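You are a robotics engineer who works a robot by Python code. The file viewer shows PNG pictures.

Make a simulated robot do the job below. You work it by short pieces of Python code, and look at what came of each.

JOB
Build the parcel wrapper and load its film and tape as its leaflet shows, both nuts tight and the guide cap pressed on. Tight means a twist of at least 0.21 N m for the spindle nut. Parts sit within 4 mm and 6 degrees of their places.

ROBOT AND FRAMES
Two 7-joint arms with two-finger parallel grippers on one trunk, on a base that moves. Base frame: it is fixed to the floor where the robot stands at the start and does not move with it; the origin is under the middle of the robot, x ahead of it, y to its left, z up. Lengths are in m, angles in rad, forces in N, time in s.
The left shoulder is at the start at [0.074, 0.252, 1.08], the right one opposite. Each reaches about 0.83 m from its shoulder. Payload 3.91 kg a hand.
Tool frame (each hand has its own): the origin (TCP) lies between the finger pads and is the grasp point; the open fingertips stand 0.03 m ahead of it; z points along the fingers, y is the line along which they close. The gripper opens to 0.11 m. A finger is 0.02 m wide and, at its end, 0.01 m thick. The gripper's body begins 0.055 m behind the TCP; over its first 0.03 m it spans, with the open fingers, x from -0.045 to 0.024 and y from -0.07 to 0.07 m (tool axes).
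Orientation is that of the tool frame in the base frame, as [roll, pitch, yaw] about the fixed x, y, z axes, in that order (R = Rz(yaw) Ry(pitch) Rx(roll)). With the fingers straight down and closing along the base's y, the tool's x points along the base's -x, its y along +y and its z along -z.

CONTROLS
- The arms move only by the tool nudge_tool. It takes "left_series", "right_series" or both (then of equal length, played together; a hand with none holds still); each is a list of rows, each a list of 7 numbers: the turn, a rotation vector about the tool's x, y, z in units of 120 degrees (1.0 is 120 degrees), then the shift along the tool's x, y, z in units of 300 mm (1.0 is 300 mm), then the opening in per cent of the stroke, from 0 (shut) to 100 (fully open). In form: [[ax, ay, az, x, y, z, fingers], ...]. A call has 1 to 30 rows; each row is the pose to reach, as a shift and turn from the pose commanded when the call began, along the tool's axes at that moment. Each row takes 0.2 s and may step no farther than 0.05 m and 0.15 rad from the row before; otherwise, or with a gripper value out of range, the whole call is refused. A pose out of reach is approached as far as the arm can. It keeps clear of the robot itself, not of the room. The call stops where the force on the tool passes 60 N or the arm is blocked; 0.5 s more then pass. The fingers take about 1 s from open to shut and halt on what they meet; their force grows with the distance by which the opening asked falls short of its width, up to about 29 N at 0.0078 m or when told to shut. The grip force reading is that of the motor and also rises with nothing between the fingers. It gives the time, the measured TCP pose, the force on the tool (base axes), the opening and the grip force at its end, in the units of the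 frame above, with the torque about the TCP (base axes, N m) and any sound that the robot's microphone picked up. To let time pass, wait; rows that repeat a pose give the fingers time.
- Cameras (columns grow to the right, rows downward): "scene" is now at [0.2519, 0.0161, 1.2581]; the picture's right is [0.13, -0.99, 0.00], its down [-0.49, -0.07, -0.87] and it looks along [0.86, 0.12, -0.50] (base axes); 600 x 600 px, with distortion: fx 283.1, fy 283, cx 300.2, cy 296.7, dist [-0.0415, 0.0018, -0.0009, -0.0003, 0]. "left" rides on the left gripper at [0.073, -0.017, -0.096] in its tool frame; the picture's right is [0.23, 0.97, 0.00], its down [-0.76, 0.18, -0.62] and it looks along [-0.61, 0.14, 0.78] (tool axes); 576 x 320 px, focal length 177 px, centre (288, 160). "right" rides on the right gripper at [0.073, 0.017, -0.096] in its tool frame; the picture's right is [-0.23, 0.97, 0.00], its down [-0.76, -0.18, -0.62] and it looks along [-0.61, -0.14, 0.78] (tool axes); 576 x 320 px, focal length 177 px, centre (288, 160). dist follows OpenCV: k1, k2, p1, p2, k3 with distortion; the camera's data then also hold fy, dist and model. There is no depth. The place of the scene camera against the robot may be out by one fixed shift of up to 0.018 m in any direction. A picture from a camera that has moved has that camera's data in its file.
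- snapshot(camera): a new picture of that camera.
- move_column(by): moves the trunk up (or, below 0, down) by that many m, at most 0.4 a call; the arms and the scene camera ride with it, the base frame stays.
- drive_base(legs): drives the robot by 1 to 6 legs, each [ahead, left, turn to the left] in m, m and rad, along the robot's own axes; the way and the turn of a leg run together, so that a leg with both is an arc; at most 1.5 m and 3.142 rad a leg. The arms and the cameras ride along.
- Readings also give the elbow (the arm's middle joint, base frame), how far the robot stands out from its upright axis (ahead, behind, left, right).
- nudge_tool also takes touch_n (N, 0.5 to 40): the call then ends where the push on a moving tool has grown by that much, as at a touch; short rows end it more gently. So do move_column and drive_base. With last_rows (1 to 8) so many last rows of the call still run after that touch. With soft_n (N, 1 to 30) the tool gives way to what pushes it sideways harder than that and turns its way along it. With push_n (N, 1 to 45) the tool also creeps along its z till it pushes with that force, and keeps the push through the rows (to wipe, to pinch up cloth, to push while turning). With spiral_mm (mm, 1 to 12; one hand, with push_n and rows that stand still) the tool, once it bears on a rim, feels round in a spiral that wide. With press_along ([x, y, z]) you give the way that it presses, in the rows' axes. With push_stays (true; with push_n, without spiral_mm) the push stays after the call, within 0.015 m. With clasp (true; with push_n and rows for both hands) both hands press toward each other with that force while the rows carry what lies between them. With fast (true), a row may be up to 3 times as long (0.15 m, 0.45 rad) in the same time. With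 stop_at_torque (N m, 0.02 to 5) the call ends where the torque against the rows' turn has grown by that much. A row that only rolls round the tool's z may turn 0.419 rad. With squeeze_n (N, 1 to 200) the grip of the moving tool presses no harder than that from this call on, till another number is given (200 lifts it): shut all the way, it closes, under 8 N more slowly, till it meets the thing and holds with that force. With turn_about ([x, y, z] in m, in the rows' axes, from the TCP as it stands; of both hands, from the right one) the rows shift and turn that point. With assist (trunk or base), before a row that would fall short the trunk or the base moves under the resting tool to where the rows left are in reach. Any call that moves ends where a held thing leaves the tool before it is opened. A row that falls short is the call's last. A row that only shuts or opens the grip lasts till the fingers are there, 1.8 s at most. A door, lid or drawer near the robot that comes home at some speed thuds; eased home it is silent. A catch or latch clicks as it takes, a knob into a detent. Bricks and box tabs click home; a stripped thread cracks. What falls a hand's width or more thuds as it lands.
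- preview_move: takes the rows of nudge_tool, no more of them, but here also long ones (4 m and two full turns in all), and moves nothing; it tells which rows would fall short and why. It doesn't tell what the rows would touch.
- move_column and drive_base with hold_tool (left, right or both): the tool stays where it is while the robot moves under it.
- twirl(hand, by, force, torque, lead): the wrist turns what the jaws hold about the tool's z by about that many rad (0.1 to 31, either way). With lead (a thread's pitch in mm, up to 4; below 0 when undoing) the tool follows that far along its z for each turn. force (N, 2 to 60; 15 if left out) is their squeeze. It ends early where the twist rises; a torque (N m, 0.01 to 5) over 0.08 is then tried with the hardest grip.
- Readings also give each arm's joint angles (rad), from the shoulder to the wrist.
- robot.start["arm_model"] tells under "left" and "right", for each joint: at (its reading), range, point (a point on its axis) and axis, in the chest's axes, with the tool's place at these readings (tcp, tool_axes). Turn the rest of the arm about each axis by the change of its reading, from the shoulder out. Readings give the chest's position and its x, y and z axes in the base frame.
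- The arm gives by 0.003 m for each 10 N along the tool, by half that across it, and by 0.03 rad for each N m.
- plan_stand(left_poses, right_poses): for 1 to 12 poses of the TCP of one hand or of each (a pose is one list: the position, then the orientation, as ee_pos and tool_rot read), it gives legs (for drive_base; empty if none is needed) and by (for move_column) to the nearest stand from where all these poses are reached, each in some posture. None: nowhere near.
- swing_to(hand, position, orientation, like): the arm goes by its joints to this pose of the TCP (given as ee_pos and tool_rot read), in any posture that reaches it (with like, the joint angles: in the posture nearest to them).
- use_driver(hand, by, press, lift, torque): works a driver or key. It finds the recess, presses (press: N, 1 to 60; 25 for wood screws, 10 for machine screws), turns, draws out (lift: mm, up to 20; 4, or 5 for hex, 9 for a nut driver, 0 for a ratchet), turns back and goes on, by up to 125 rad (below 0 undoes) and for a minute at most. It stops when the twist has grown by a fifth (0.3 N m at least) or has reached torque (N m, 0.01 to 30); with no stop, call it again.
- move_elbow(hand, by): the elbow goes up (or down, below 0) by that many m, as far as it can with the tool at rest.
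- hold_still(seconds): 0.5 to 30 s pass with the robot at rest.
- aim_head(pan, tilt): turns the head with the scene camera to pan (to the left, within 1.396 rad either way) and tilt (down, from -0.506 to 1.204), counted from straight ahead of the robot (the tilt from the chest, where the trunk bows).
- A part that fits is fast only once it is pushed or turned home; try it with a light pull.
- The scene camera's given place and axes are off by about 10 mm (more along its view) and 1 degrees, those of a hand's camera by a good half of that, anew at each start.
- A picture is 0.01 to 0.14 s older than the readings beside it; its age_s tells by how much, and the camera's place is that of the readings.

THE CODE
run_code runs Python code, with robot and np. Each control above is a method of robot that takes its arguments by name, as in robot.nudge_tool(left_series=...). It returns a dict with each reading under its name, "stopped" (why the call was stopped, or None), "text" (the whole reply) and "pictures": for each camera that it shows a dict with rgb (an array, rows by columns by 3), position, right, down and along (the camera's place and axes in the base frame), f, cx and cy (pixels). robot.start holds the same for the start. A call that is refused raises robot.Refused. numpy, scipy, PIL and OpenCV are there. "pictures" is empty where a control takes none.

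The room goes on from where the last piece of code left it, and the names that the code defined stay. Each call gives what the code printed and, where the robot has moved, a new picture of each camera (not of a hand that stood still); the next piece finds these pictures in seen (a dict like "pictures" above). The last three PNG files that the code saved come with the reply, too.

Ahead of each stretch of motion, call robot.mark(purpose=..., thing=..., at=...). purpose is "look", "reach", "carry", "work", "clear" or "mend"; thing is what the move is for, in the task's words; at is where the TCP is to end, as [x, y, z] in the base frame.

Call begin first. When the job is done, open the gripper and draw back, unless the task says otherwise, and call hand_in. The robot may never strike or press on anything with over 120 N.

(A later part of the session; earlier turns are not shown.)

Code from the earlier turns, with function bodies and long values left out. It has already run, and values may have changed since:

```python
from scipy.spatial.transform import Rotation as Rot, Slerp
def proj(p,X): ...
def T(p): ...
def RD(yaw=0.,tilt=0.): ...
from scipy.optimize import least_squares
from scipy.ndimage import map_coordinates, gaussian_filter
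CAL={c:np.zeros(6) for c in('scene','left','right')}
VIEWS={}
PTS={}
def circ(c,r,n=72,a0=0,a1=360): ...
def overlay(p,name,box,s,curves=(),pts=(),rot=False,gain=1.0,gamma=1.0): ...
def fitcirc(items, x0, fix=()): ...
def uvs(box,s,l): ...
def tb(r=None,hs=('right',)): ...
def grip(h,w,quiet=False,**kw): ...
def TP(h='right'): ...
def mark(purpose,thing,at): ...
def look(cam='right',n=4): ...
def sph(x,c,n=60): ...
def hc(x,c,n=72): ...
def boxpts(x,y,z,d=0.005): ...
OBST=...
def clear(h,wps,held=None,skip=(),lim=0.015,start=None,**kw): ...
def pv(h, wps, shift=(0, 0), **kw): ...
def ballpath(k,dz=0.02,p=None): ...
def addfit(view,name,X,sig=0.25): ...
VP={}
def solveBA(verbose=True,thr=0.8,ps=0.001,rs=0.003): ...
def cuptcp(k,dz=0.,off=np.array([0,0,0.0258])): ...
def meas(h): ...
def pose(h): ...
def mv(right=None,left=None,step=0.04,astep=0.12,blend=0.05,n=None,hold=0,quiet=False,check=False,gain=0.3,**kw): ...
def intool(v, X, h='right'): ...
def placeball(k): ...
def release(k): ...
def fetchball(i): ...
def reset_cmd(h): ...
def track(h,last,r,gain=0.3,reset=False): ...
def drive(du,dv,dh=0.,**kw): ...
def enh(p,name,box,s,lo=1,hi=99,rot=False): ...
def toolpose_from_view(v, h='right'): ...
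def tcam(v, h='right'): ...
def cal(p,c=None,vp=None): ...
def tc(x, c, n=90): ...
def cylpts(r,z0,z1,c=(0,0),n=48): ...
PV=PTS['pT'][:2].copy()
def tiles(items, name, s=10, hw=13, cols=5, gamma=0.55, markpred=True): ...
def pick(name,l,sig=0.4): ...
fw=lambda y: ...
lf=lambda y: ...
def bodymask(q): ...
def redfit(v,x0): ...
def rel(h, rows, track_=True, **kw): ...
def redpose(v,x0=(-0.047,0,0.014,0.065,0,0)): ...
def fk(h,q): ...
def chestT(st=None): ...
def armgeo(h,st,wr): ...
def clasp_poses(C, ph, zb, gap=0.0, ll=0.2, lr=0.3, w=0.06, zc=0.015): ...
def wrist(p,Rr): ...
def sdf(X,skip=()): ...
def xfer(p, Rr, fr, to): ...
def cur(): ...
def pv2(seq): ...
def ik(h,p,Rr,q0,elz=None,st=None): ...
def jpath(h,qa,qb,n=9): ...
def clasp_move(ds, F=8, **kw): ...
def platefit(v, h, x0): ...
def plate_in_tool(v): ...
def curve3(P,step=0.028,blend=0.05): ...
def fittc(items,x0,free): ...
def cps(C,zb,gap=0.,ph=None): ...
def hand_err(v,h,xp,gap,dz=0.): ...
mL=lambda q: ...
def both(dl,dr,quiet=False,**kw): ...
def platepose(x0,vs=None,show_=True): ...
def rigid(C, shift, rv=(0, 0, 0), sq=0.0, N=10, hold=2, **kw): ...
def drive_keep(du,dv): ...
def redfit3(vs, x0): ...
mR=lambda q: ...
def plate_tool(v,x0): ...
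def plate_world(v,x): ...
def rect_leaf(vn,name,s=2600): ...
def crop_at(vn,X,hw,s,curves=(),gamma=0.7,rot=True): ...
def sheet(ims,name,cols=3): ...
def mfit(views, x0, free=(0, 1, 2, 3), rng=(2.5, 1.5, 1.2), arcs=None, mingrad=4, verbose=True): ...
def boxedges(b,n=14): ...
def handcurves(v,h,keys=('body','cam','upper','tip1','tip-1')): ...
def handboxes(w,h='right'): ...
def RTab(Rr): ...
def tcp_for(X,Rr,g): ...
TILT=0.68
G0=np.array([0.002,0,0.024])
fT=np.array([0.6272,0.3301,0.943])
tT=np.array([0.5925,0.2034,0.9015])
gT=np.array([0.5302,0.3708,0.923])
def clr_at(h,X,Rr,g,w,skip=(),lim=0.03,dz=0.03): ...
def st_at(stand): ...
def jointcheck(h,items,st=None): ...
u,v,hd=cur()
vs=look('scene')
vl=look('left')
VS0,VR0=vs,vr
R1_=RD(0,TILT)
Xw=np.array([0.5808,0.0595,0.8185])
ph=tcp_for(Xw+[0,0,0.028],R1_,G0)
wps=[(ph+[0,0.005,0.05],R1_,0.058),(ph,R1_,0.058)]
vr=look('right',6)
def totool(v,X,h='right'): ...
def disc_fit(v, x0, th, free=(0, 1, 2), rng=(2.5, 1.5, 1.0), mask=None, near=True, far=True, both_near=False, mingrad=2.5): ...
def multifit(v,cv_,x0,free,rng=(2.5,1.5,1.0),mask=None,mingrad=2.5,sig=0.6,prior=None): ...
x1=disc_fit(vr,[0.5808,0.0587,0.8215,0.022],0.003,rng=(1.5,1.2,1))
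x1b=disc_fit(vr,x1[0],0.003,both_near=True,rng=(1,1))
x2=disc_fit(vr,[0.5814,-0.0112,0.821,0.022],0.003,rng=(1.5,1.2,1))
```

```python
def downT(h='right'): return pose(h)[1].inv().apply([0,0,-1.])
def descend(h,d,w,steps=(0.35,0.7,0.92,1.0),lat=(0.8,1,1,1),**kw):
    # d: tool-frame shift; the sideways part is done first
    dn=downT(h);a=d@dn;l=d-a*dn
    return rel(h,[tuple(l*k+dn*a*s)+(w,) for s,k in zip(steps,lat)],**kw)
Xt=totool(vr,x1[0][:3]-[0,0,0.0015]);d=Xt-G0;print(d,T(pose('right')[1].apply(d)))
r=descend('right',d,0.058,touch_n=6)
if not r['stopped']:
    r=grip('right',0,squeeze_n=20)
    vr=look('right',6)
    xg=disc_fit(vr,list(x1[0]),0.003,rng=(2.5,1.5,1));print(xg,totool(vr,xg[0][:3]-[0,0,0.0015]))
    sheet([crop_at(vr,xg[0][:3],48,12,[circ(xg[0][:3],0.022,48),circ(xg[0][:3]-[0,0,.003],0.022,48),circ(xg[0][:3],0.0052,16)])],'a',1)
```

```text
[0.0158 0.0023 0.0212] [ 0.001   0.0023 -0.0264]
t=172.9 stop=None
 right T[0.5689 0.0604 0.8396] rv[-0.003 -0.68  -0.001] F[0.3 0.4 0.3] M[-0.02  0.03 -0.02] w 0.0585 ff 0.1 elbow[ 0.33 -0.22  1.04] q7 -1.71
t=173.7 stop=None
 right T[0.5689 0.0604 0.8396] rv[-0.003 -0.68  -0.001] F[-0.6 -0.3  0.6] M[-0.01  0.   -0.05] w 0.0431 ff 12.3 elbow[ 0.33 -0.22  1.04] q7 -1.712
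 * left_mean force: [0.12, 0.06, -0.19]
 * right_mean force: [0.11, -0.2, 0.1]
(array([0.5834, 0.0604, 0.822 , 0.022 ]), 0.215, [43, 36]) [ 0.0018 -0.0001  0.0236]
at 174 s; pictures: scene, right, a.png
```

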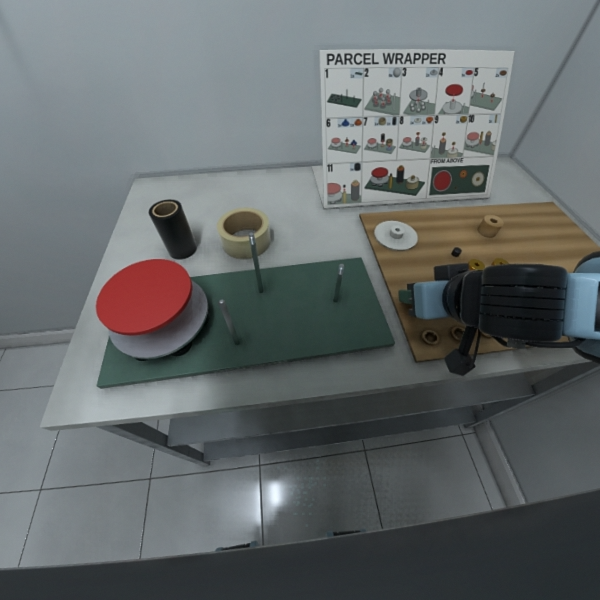

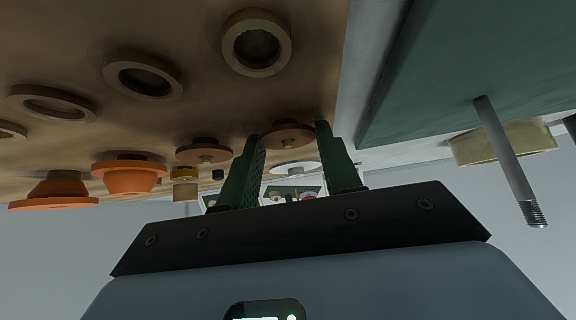

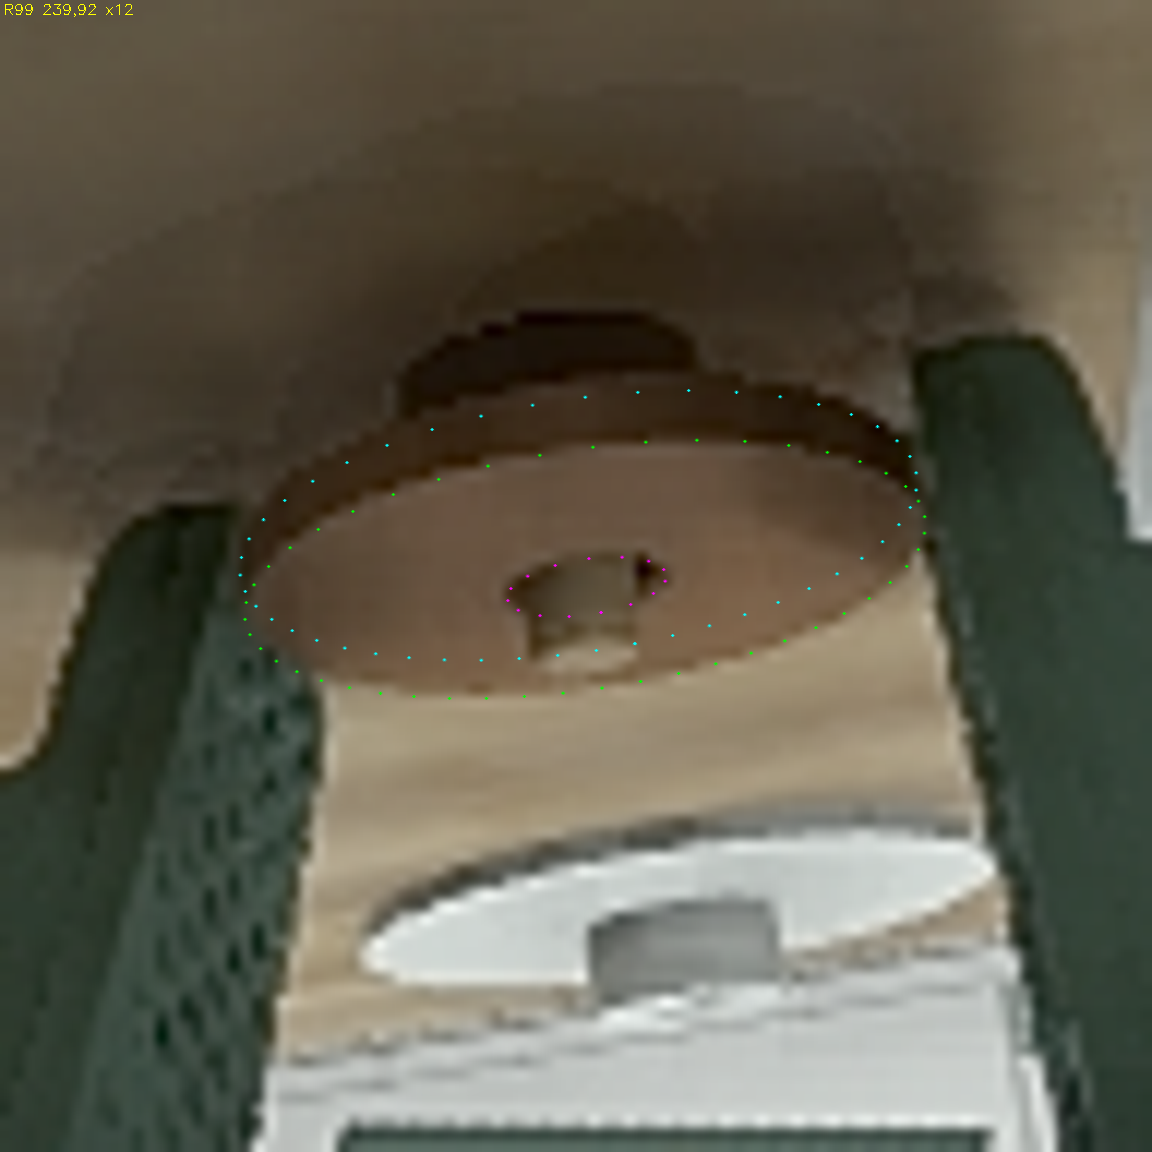

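```python
VG1=vr;GW=totool(vr,xg[0][:3]-[0,0,0.002]);print(GW)
OBST.pop('w1')
def heldpts(g,Rr,r,z0,z1): return g+RTab(Rr).inv().apply(cylpts(r,z0,z1))
R2_=RD(0.55,TILT);p0=TP();X0=p0+RTab(pose('right')[1]).apply(GW)
wps=[(p0+[0,0,0.03],None,None),(tcp_for([0.595,0.12,0.965],RD(0.12,TILT),GW),RD(0.12,TILT),None),(tcp_for([fT[0]-0.003,fT[1]-0.02,0.98],R2_,GW),R2_,None),(tcp_for([fT[0],fT[1],0.958],R2_,GW),R2_,None)]
clear('right',wps,held=heldpts(GW,R1_,0.022,-0.002,0.002),lim=0.025)
mark('carry','washer',tcp_for([fT[0],fT[1],0.825],R2_,GW))
r=mv(right=wps,check=True,step=0.035)
vr=look('right',8);vs=look('scene',6)
overlay(vr,'a',(0,0,576,320),2.5,[circ([PV[0],PV[1],0.894],0.065)],pts=[fT,PTS['fB'],tT,gT,PTS['BR'],PTS['BL']],gamma=0.7)
overlay(vs,'b',(180,150,340,310),6,[],pts=[fT,PTS['fB']],gamma=0.7)
```

```text
[ 0.0021 -0.0001  0.024 ]
clearance {'filmsp': (0.014, 'held', array([0.616, 0.323, 0.978])), 'w2': (0.0171, 'fing-1', array([0.569, 0.06 , 0.847])), 'table': (0.014, 'tip1', array([0.569, 0.06 , 0.847]))}
t=176.5 stop=None
 right T[0.6152 0.3234 0.978 ] rv[ 0.188 -0.663  0.529] F[0.3 0.1 0. ] M[ 0.    0.01 -0.02] w 0.0432 ff 17.4 elbow[ 0.48 -0.05  1.1 ] q7 -2.049
at 176 s; pictures: scene, right, a.png, b.png
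```

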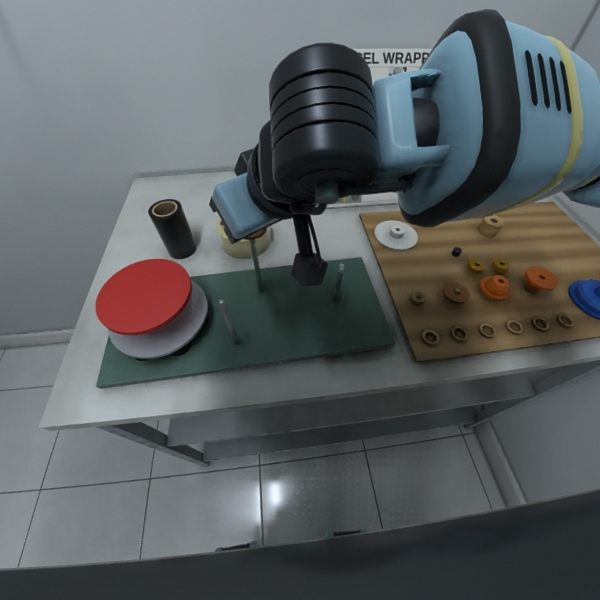

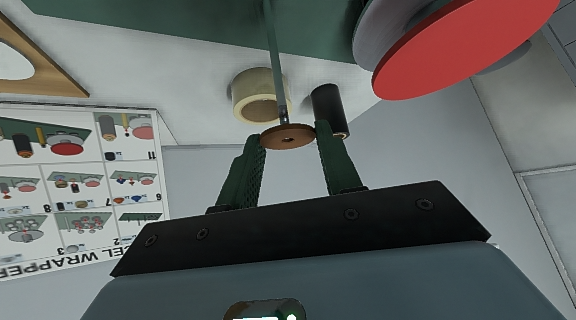

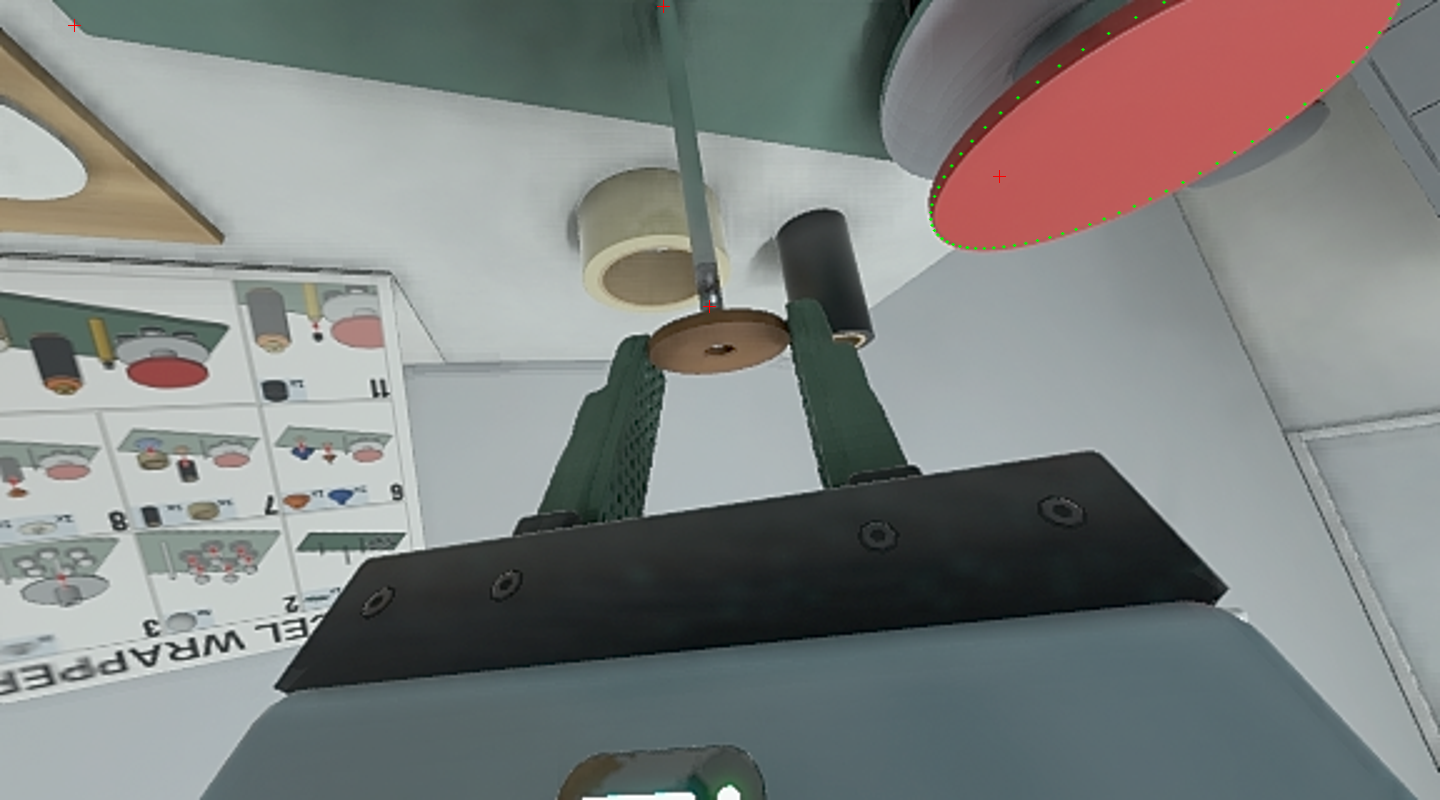

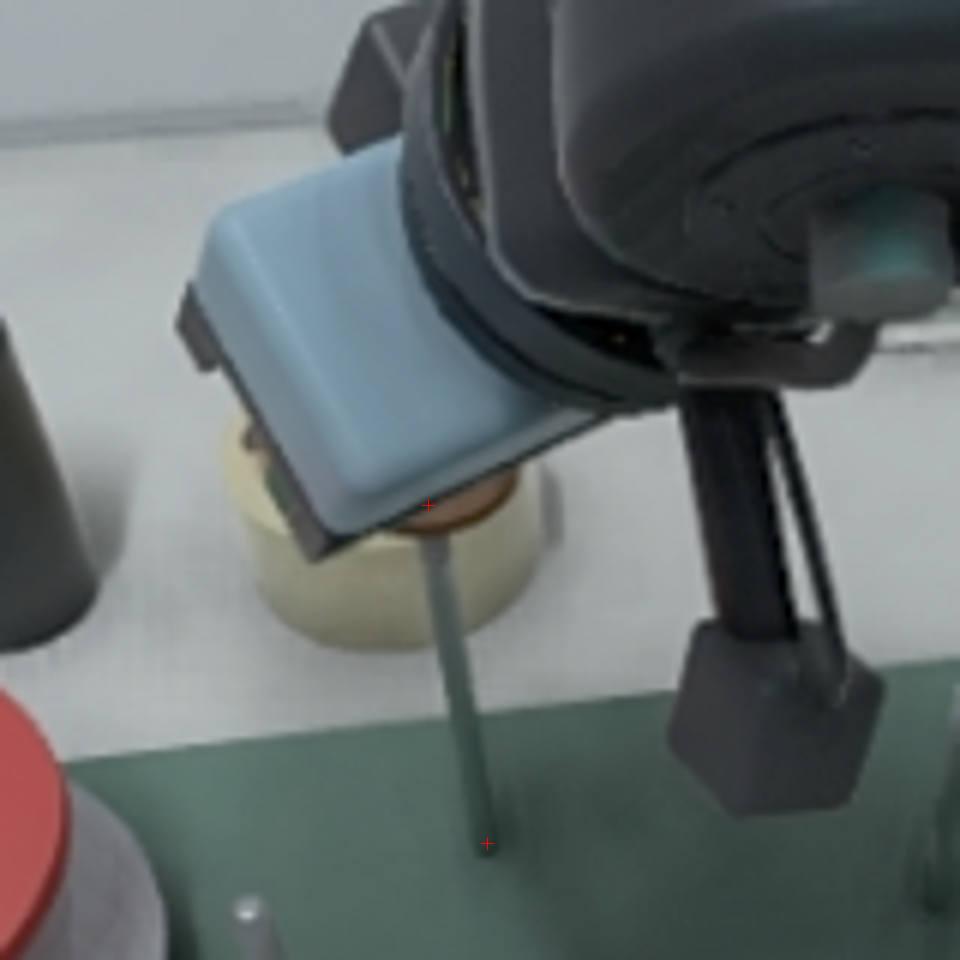

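```python
def edges_at(p,c,X,R_,mingrad=2.5,sig=0.6,mask=None,half=5):
    if 'blur' not in p: p['blur']=[spline_filter(gaussian_filter(p['rgb'][...,k].astype(float),sig),3) for k in range(3)]
    q=proj(c,X);t=np.gradient(q,axis=0);t/=np.linalg.norm(t,axis=1)[:,None]+1e-12;nrm=np.stack([-t[:,1],t[:,0]],1)
    d=np.arange(-R_-0.5,R_+0.51,0.1);S_=q[:,None,:]+d[None,:,None]*nrm[:,None,:]
    val=np.stack([map_coordinates(p['blur'][k],[S_[...,1]-0.5,S_[...,0]-0.5],order=3,mode='mirror',prefilter=False) for k in range(3)],-1)
    g=np.linalg.norm(val[:,10:]-val[:,:-10],axis=-1);dd=d[5:-5];j=g.argmax(1);gm=g.max(1);H,Wd=p['rgb'].shape[:2]
    ok=(j>0)&(j<len(dd)-1)&(gm>mingrad)&(q[:,0]>2)&(q[:,0]<Wd-2)&(q[:,1]>2)&(q[:,1]<H-2)&(((X-c['position'])@c['along'])>0.02)
    if mask is not None: ok&=mask(q)
    return q+dd[j][:,None]*nrm,nrm,ok
from scipy.ndimage import spline_filter
def bearing(c,x): return np.degrees(np.arctan2(c['position'][1]-x[1],c['position'][0]-x[0]))
def arc(name,a0=0,a1=355,n=40,dz=0.,ri=3):
    # angles counted from the side that faces the camera
    def f(P,c):
        x=P[name];b=bearing(c,x);X=circ([0,0,dz],x[ri],n,b+a0,b+a1)
        if name+'_t' in P: X=Rot.from_rotvec([*P[name+'_t'],0]).apply(X)
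        return X+x[:3]
    return f
def side(name,s,z0,z1,n=14,ri=3,relz=False):
    def f(P,c):
        x=P[name];d=c['position'][:2]-x[:2];L=np.linalg.norm(d);a=np.arctan2(d[1],d[0])+s*np.arccos(x[ri]/L)
        zz=np.linspace(z0,z1,n)-(0 if relz else x[2]);X=np.stack([np.full(n,x[ri]*np.cos(a)),np.full(n,x[ri]*np.sin(a)),zz],1)
        if name+'_t' in P: X=Rot.from_rotvec([*P[name+'_t'],0]).apply(X)
        return X+x[:3]
    return f
def line(n1,n2,t0=0,t1=1,n=20): return lambda P,c:P[n1][:3]+np.linspace(t0,t1,n)[:,None]*(P[n2][:3]-P[n1][:3])
def joint(P0,S0,OB,rng=(2.5,1.5,1.0),ps=0.001,rs=0.003,pts=(),verbose=True,esig=0.35,fixviews=(),extra=None):
    # P0: start values, S0: prior sigmas (0 = fixed); OB: (view,curve[,mask]); pts: (view,name,u,v)
    P={k:np.array(v,float) for k,v in P0.items()};idx=[(k,i) for k in P for i in range(len(P[k])) if S0[k][i]>0]
    vs_=list({o[0]['name']:o[0] for o in list(OB)+list(pts)}.values());vi={v['name']:i for i,v in enumerate(vs_)};n0=len(idx)
    x=np.concatenate([[P[k][i] for k,i in idx]]+[VP.get(v['name'],np.zeros(6)) for v in vs_]);x00=x.copy()
    for i,v in enumerate(vs_):
        if v['name'] not in fixviews: x00[n0+6*i:n0+6*i+6]=0
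    sg=np.concatenate([[S0[k][i] for k,i in idx]]+[np.array([ps]*3+[rs]*3)*(0.01 if v['name'] in fixviews else 1) for v in vs_])
    def un(x):
        Q={k:v.copy() for k,v in P.items()}
        for (k,i),y in zip(idx,x): Q[k][i]=y
        return Q,[cal(v,CAL[v['cam']],x[n0+6*i:n0+6*i+6]) for i,v in enumerate(vs_)]
    for R_ in rng:
        Q,C=un(x);E=[edges_at(o[0],C[vi[o[0]['name']]],o[1](Q,C[vi[o[0]['name']]]),R_,mask=o[2] if len(o)>2 else None) for o in OB]
        def res(x):
            Q,C=un(x);return [(((proj(C[vi[o[0]['name']]],o[1](Q,C[vi[o[0]['name']]]))-e)*nr).sum(1))[ok] for o,(e,nr,ok) in zip(OB,E)],Q,C
        def f(x):
            rr,Q,C=res(x);out=[]
            for r_ in rr:
                r_=np.sign(r_)*np.sqrt(np.log1p((r_/esig)**2));out.append(r_*np.sqrt(min(1,12/max(len(r_),1))))
            out+=[(proj(C[vi[v['name']]],Q[k][:3])-[u,w])/0.35 for v,k,u,w in pts]
            if extra: out.append(extra(Q))
            return np.concatenate(out+[(x-x00)/sg])
        s=least_squares(f,x,x_scale=0.001,max_nfev=10);x=s.x
    rr,Q,C=res(x);cov=np.linalg.inv(s.jac.T@s.jac);sd=np.sqrt(np.diag(cov));joint.cov=cov;joint.idx=idx
    for i,v in enumerate(vs_): VP[v['name']]=x[n0+6*i:n0+6*i+6]
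    if verbose:
        for k in Q:
            if any(kk==k for kk,_ in idx): print(k,Q[k].round(4),(np.array([sd[j] for j,(kk,_) in enumerate(idx) if kk==k])*1000).round(2))
        for v in vs_: print(v['name'],(VP[v['name']]*1000).round(1))
        print('fit',[(len(r_),round(float(np.median(np.abs(r_))),2) if len(r_) else None) for r_ in rr])
    return Q
def curves_of(OB,P,v): return [o[1](P,cal(v)) for o in OB if o[0] is v]
def diffsd(a,b,k=2):
    ia=[joint.idx.index((a,i)) for i in range(k)];ib=[joint.idx.index((b,i)) for i in range(k)];C=joint.cov
    return (np.sqrt(np.diag(C[np.ix_(ia,ia)]+C[np.ix_(ib,ib)]-C[np.ix_(ia,ib)]-C[np.ix_(ib,ia)]))*1000).round(2)
MAP={'fs':[0.6272,0.3301,0.943,0.004],'ts':[0.5928,0.2033,0.9015,0.004],'gp':[0.5302,0.3708,0.923,0.0047],'red':[PV[0],PV[1],0.894,0.065],'tape':[0.757,0.351,0.85,0.05,0.038],'film':[0.752,0.481,0.905,0.028,0.018],
     'BL':PTS['BL'],'BR':PTS['BR'],'FL':PTS['FL'],'FR':PTS['FR']}
def mapcurves(v,P):
    c=cal(v);return [np.vstack([arc('tape')(P,c),arc('tape',ri=4)(P,c),arc('film')(P,c),arc('film',ri=4)(P,c)]),np.vstack([side(k,s,0.815,P[k][2])(P,c) for k in('fs','ts','gp') for s in(-1,1)]),arc('red')(P,c),np.vstack([line(a,b,n=40)(P,c) for a,b in(('BL','BR'),('BR','FR'),('FR','FL'),('FL','BL'))])]
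overlay(VS0,'a',(85,185,405,395),4.5,mapcurves(VS0,MAP),gamma=0.7)
overlay(VR0,'b',(256,0,576,200),4.5,mapcurves(VR0,MAP),gamma=0.7)
overlay(vr,'c',(200,0,420,160),6,mapcurves(vr,MAP),gamma=0.7)
```

```text
at 176 s; pictures: a.png, b.png, c.png
```

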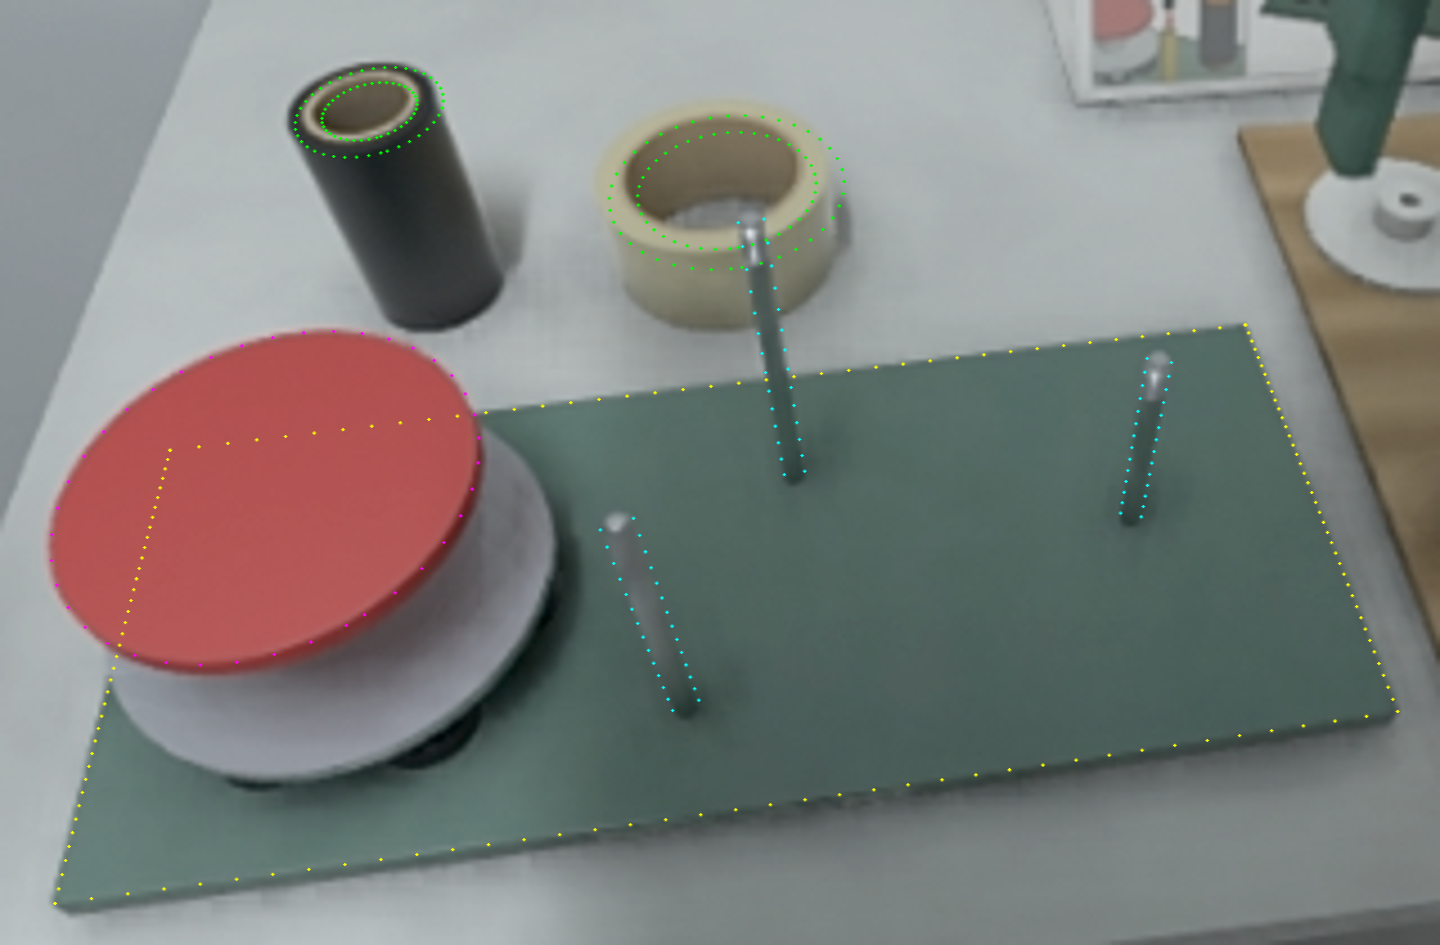

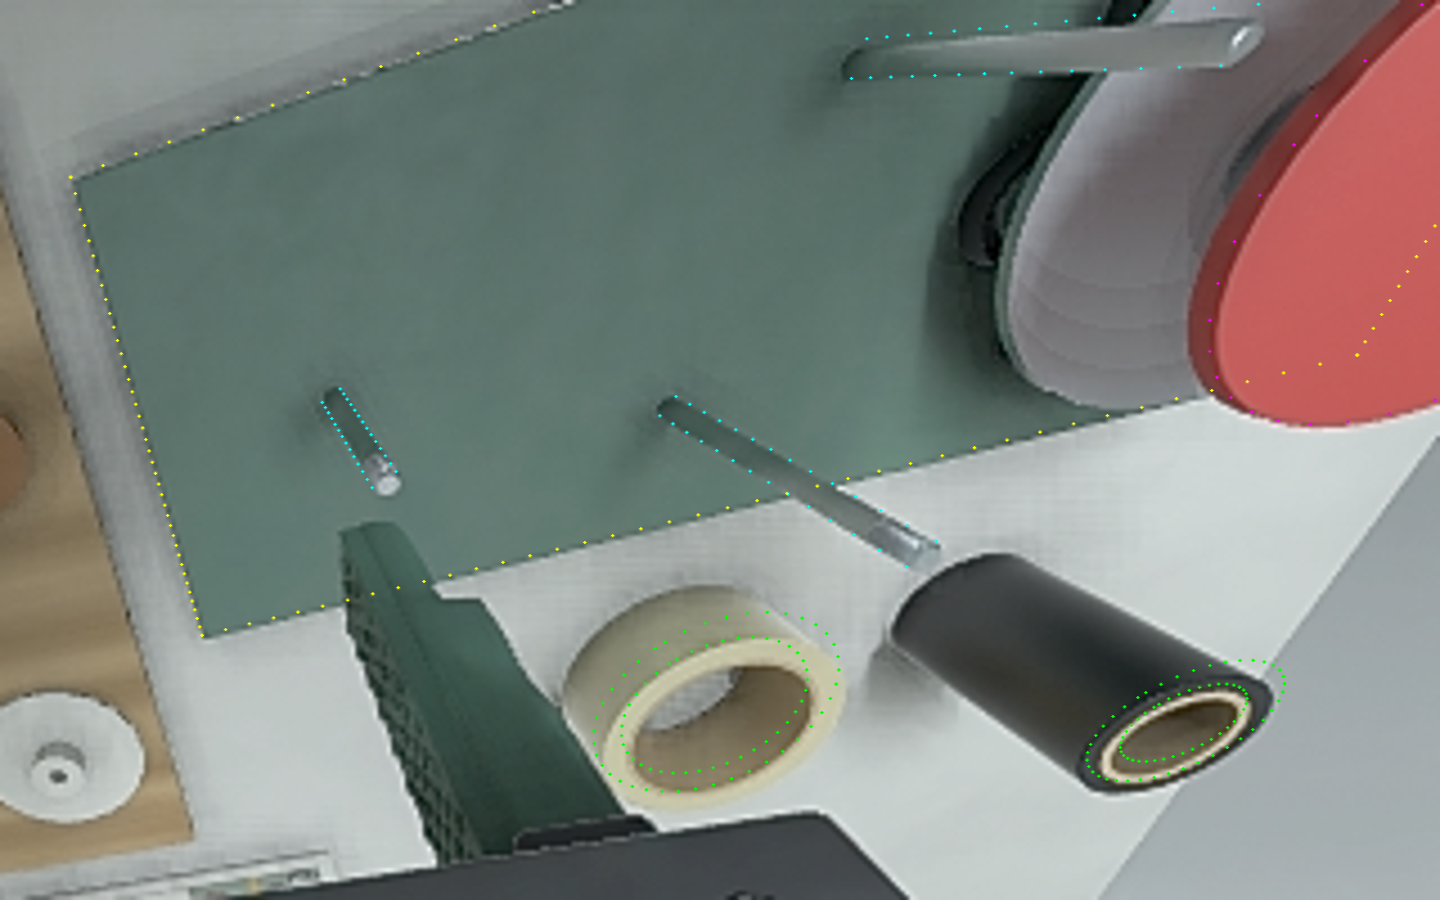

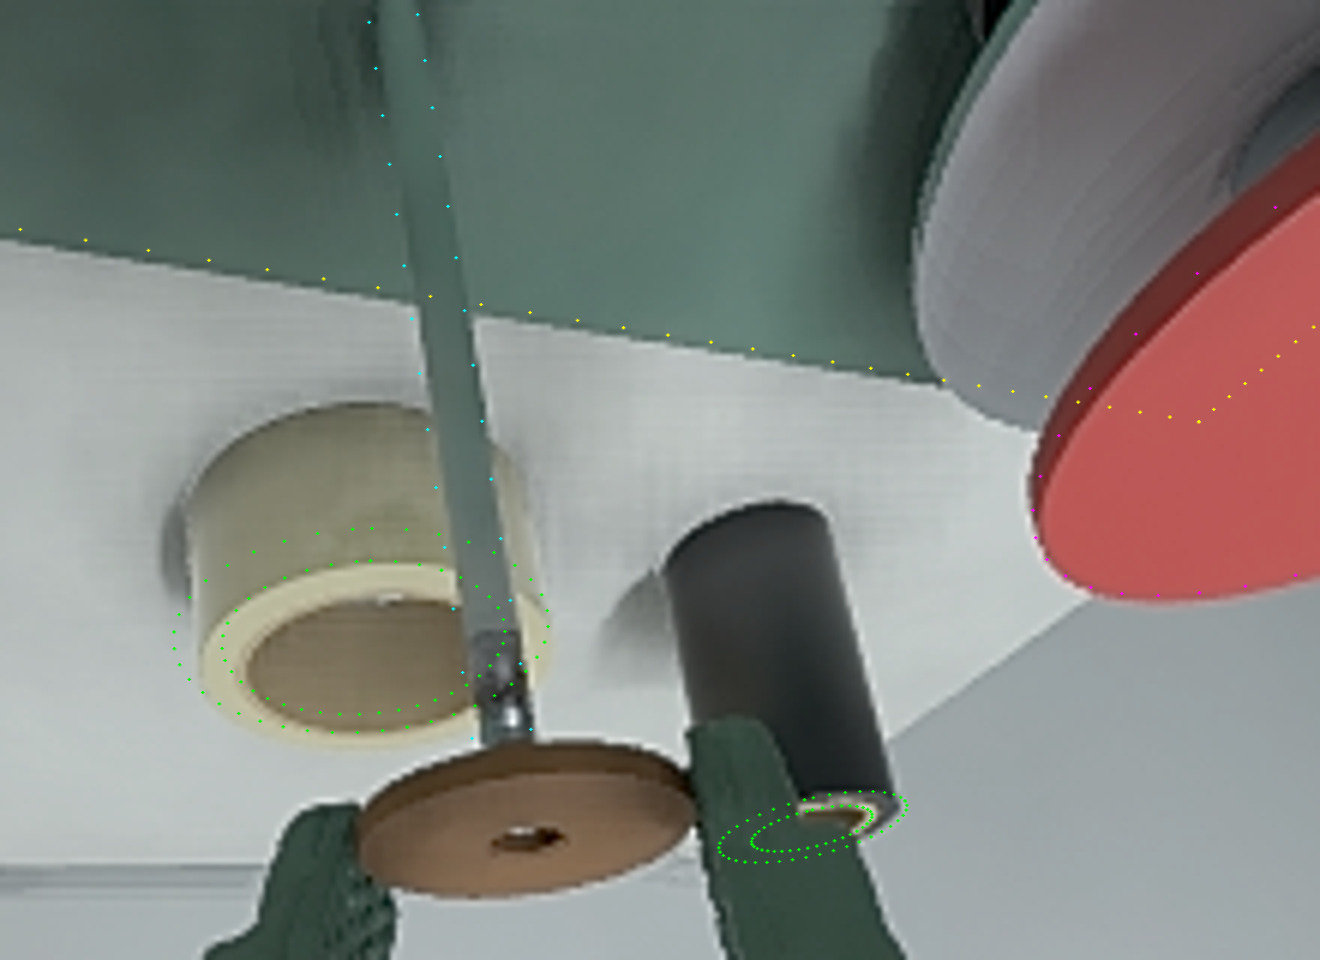

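```python
bS=np.array((85,185));bR=np.array((256,0))
xt,e=fitcirc([(VS0,uvs(bS,4.5,[(625,185),(800,165),(725,117),(700,232)])),(VR0,uvs(bR,4.5,[(633,755),(811,695),(750,665),(690,790)]))],[0.765,0.358,0.848,0.038]);print(xt,e)
xf,e=fitcirc([(VS0,uvs(bS,4.5,[(316,118),(412,97),(375,79),(355,138)])),(VR0,uvs(bR,4.5,[(1113,765),(1238,712),(1200,700),(1150,770)]))],[0.758,0.485,0.902,0.018]);print(xf,e)
MAP['tape']=list(xt[:3])+[0.051,xt[3]];MAP['film']=list(xf[:3])+[0.028,xf[3]]
SB=VIEWS['S93'] if VIEWS['S93']['cam']=='scene' else None
print([(n,v['cam']) for n,v in list(VIEWS.items())[-12:]])
def pins(v,keys=('fs','ts','gp'),z0=0.82): return [(v,side(k,s,z0,MAP[k][2]-0.018)) for k in keys for s in(-1,1)]
def std_scene(v,keys=('fs','ts','gp')): return pins(v,keys)+[(v,arc('red',90,270)),(v,line('BL','BR',0.35,0.98)),(v,line('BR','FR',0.03,0.97)),(v,line('FL','BL',0.03,0.35))]
OB0=std_scene(VS0)+[(VS0,arc('tape',30,330,ri=4)),(VS0,arc('film',ri=4)),(VS0,arc('film',100,260))]
OB0+=pins(VR0)+[(VR0,arc('red',-90,80)),(VR0,line('BL','BR',0.35,0.98)),(VR0,line('BR','FR',0.03,0.97)),(VR0,arc('tape',ri=4)),(VR0,arc('tape',-70,70)),(VR0,arc('film',ri=4)),(VR0,arc('film',100,260))]
S0={k:[0.003]*len(v) for k,v in MAP.items()}
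for k in('fs','ts','gp'): S0[k]=[0.001,0.001,0,0.0005]
for k in('BL','BR','FL','FR'): S0[k]=[0.001]*3
S0['red']=[0.002,0.002,0.002,0.0005]
P1=joint(MAP,S0,OB0,rng=(2.5,1.5,1))
overlay(VS0,'a',(85,185,405,395),4.5,curves_of(OB0,P1,VS0),gamma=0.7)
overlay(VR0,'b',(256,0,576,200),4.5,curves_of(OB0,P1,VR0),gamma=0.7)
```

```text
[0.7718 0.3577 0.8482 0.0376] 0.4657000258291545
[0.7618 0.4864 0.9007 0.0187] 0.5115632128456832
[('R90', 'right'), ('S91', 'scene'), ('S92', 'scene'), ('S93', 'scene'), ('R94', 'right'), ('S95', 'scene'), ('R96', 'right'), ('L97', 'left'), ('R98', 'right'), ('R99', 'right'), ('R100', 'right'), ('S101', 'scene')]
fs [0.6266 0.3302 0.943  0.0038] [0.47 0.4  0.08]
ts [0.5922 0.2036 0.9015 0.0038] [0.52 0.4  0.09]
gp [0.5301 0.3708 0.923  0.0041] [0.45 0.42 0.06]
red [0.5789 0.4876 0.895  0.0647] [0.68 0.73 0.83 0.23]
tape [0.772  0.3578 0.8471 0.0507 0.038 ] [1.05 0.64 1.05 0.42 0.22]
film [0.7638 0.4882 0.8988 0.0284 0.0224] [1.04 0.85 0.94 0.25 0.19]
BL [0.6697 0.5817 0.8119] [0.8  0.87 0.86]
BR [0.6906 0.1336 0.8111] [0.71 0.55 0.82]
FL [0.4817 0.5731 0.8118] [1.   0.73 0.89]
FR [0.5025 0.1244 0.8104] [1.   0.54 0.9 ]
S95 [ 0.7  0.2 -0.4 -0.5  0.7  0.3]
R96 [-0.5 -0.4 -0.5 -0.4  3.2  0.5]
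fit [(13, 0.1), (14, 0.11), (13, 0.2), (12, 0.1), (13, 0.1), (11, 0.16), (40, 0.1), (19, 0.09), (20, 0.09), (20, 0.11), (40, 0.06), (40, 0.1), (40, 0.09), (14, 0.1), (13, 0.13), (13, 0.1), (14, 0.06), (13, 0.19), (13, 0.15), (22, 0.09), (20, 0.15), (20, 0.11), (40, 0.12), (34, 0.1), (40, 0.15), (40, 0.08)]
at 176 s; pictures: a.png, b.png
```

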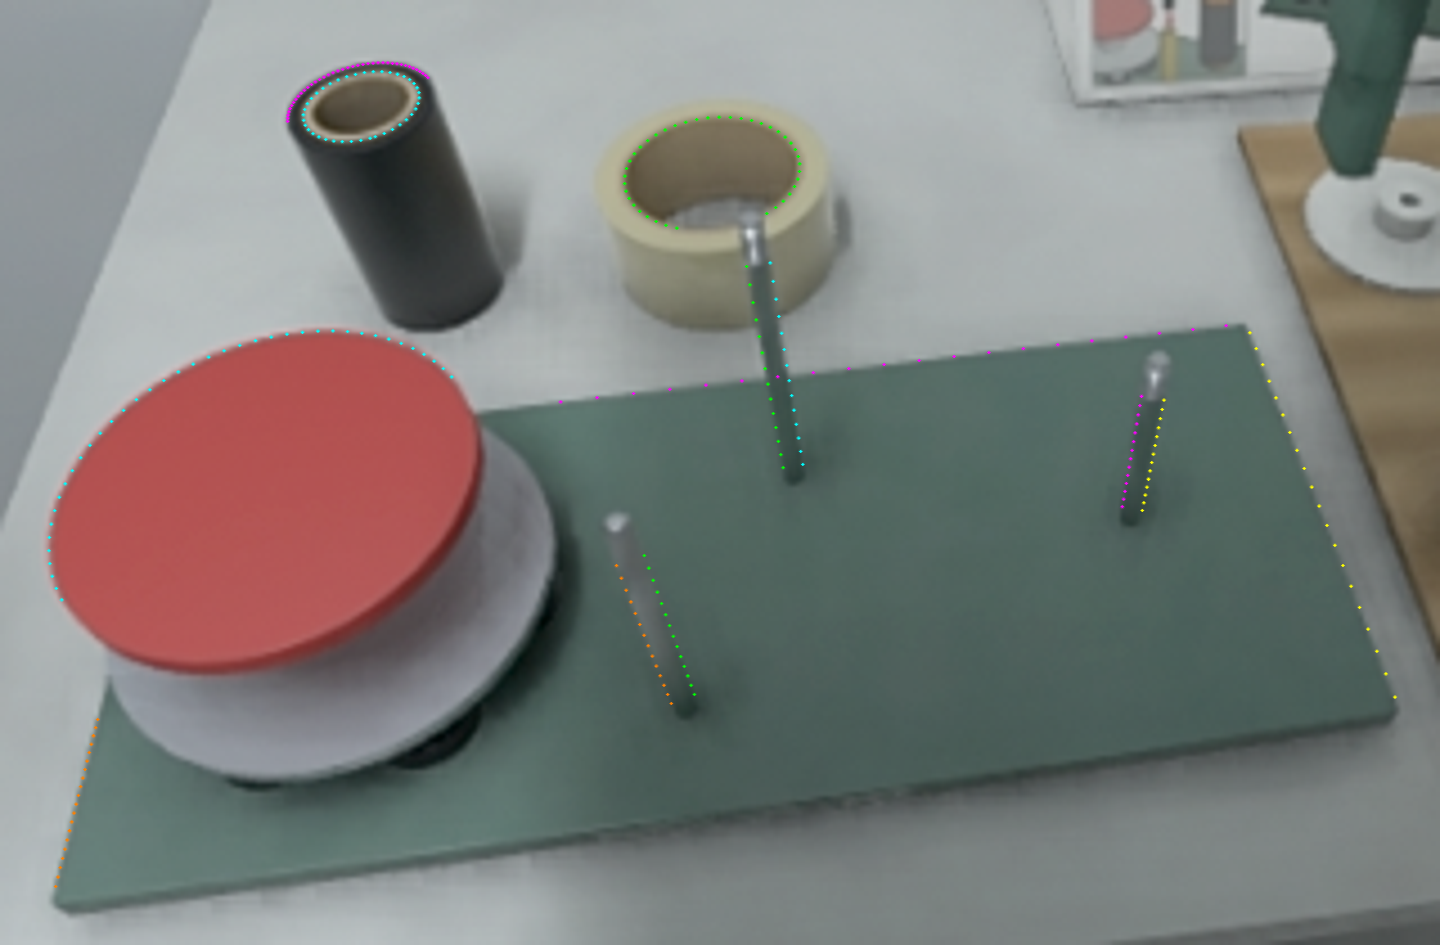

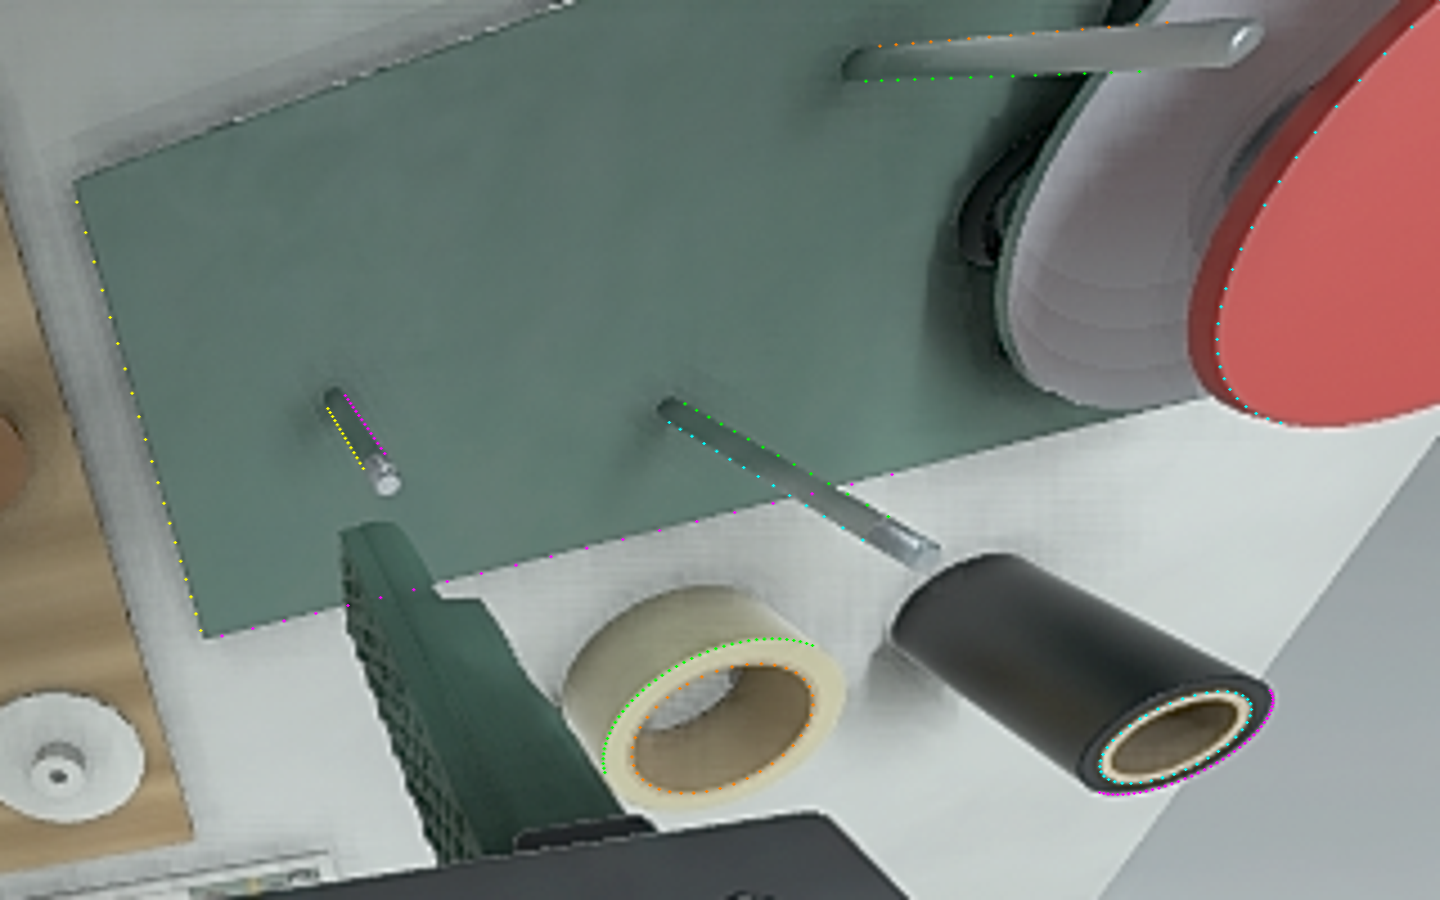

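```python
MAP={k:list(v) for k,v in P1.items()};MAP['film']=MAP['film'][:5]
S93,R94=VIEWS['S93'],VIEWS['R94']
OB0+=pins(S93,('fs','gp'))+[(S93,arc('red',90,270)),(S93,arc('tape',ri=4)),(S93,arc('film',ri=4)),(S93,arc('film',100,260)),(S93,line('BL','BR',0.45,0.55)),(S93,line('BR','FR',0.1,0.97)),(S93,line('FL','BL',0.03,0.97))]
pt,Rt=toolpose_from_view(vr);Xh=pt+Rt.apply(GW)+[0,0,0.002]
def hand_film(v): return [(v,side('fs',s,0.85,0.922,20)) for s in(-1,1)]+[(v,arc('red',-40,180)),(v,line('BL','BR',0.3,0.98)),(v,arc('tape',-170,20,ri=4)),(v,arc('tape',-70,20)),(v,side('film',1,0.805,0.85)),(v,side('film',-1,0.805,0.89))]
OBh=hand_film(vr)+[(vr,arc('held',100,260)),(vr,arc('held',-80,80)),(vr,arc('held',-75,75,dz=-0.004))]
OBs=std_scene(vs)+[(vs,arc('film',ri=4)),(vs,arc('film',100,260)),(vs,arc('held',-20,75,dz=-0.004))]
Pq=dict(MAP,held=list(Xh)+[0.022],held_t=[0,0]);Sq=dict(S0,held=[.003]*3+[0.00005],held_t=[.02,.02])
P2=joint(Pq,Sq,OB0+OBh+OBs,rng=(2,1.2,1))
print('spindle-held',(P2['fs'][:3]-P2['held'][:3]).round(4),diffsd('fs','held'))
overlay(vr,'a',(200,0,420,160),6,curves_of(OBh,P2,vr),gamma=0.7)
overlay(vs,'b',(220,200,300,300),10,curves_of(OBs,P2,vs),gamma=0.7)
```

```text
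fs [0.6265 0.3303 0.943  0.0038] [0.4  0.33 0.05]
ts [0.5922 0.2037 0.9015 0.0038] [0.45 0.35 0.08]
gp [0.5298 0.3708 0.923  0.0041] [0.37 0.33 0.05]
red [0.5789 0.4878 0.8955 0.0647] [0.46 0.4  0.45 0.15]
tape [0.7724 0.3582 0.8472 0.0511 0.0381] [0.71 0.45 0.61 0.3  0.17]
film [0.7639 0.4885 0.8993 0.0283 0.0225] [0.67 0.48 0.56 0.13 0.13]
BL [0.6699 0.5825 0.8118] [0.71 0.55 0.74]
BR [0.6909 0.1336 0.8114] [0.63 0.49 0.68]
FL [0.4817 0.5739 0.8111] [1.   0.49 0.67]
FR [0.5025 0.1242 0.8108] [1.   0.49 0.73]
held [0.625  0.3299 0.9591 0.022 ] [0.62 0.4  0.53 0.05]
held_t [0.0182 0.0045] [5.05 4.93]
S95 [ 0.5  0.   0.1 -0.5  0.5  1.1]
R96 [-0.7 -0.5  0.2 -0.3  3.3  0.4]
S93 [ 0.8 -0.5 -0.5 -0.6 -0.2  0.4]
R100 [-1.2 -0.9 -0.1 -0.1  1.6 -2. ]
S101 [ 0.6  0.2  0.3 -1.   0.6  0.9]
fit [(14, 0.1), (14, 0.09), (13, 0.19), (12, 0.1), (13, 0.2), (11, 0.13), (40, 0.09), (19, 0.09), (20, 0.08), (20, 0.1), (40, 0.08), (39, 0.09), (40, 0.09), (14, 0.1), (13, 0.12), (13, 0.09), (14, 0.11), (14, 0.2), (12, 0.13), (22, 0.1), (20, 0.15), (20, 0.1), (40, 0.11), (36, 0.11), (40, 0.11), (40, 0.1), (14, 0.08), (14, 0.09), (11, 0.19), (12, 0.19), (40, 0.1), (40, 0.1), (32, 0.11), (40, 0.01), (19, 0.1), (20, 0.02), (20, 0.09), (20, 0.15), (19, 0.12), (35, 0.1), (19, 0.11), (33, 0.2), (29, 0.21), (14, 0.18), (14, 0.1), (38, 0.09), (40, 0.11), (38, 0.11), (14, 0.11), (14, 0.2), (11, 0.32), (10, 0.15), (13, 0.11), (9, 0.11), (40, 0.06), (16, 0.1), (19, 0.09), (20, 0.1), (40, 0.1), (40, 0.1), (40, 0.09)]
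spindle-held [ 0.0015  0.0004 -0.0161] [0.57 0.26]
at 176 s; pictures: a.png, b.png
```

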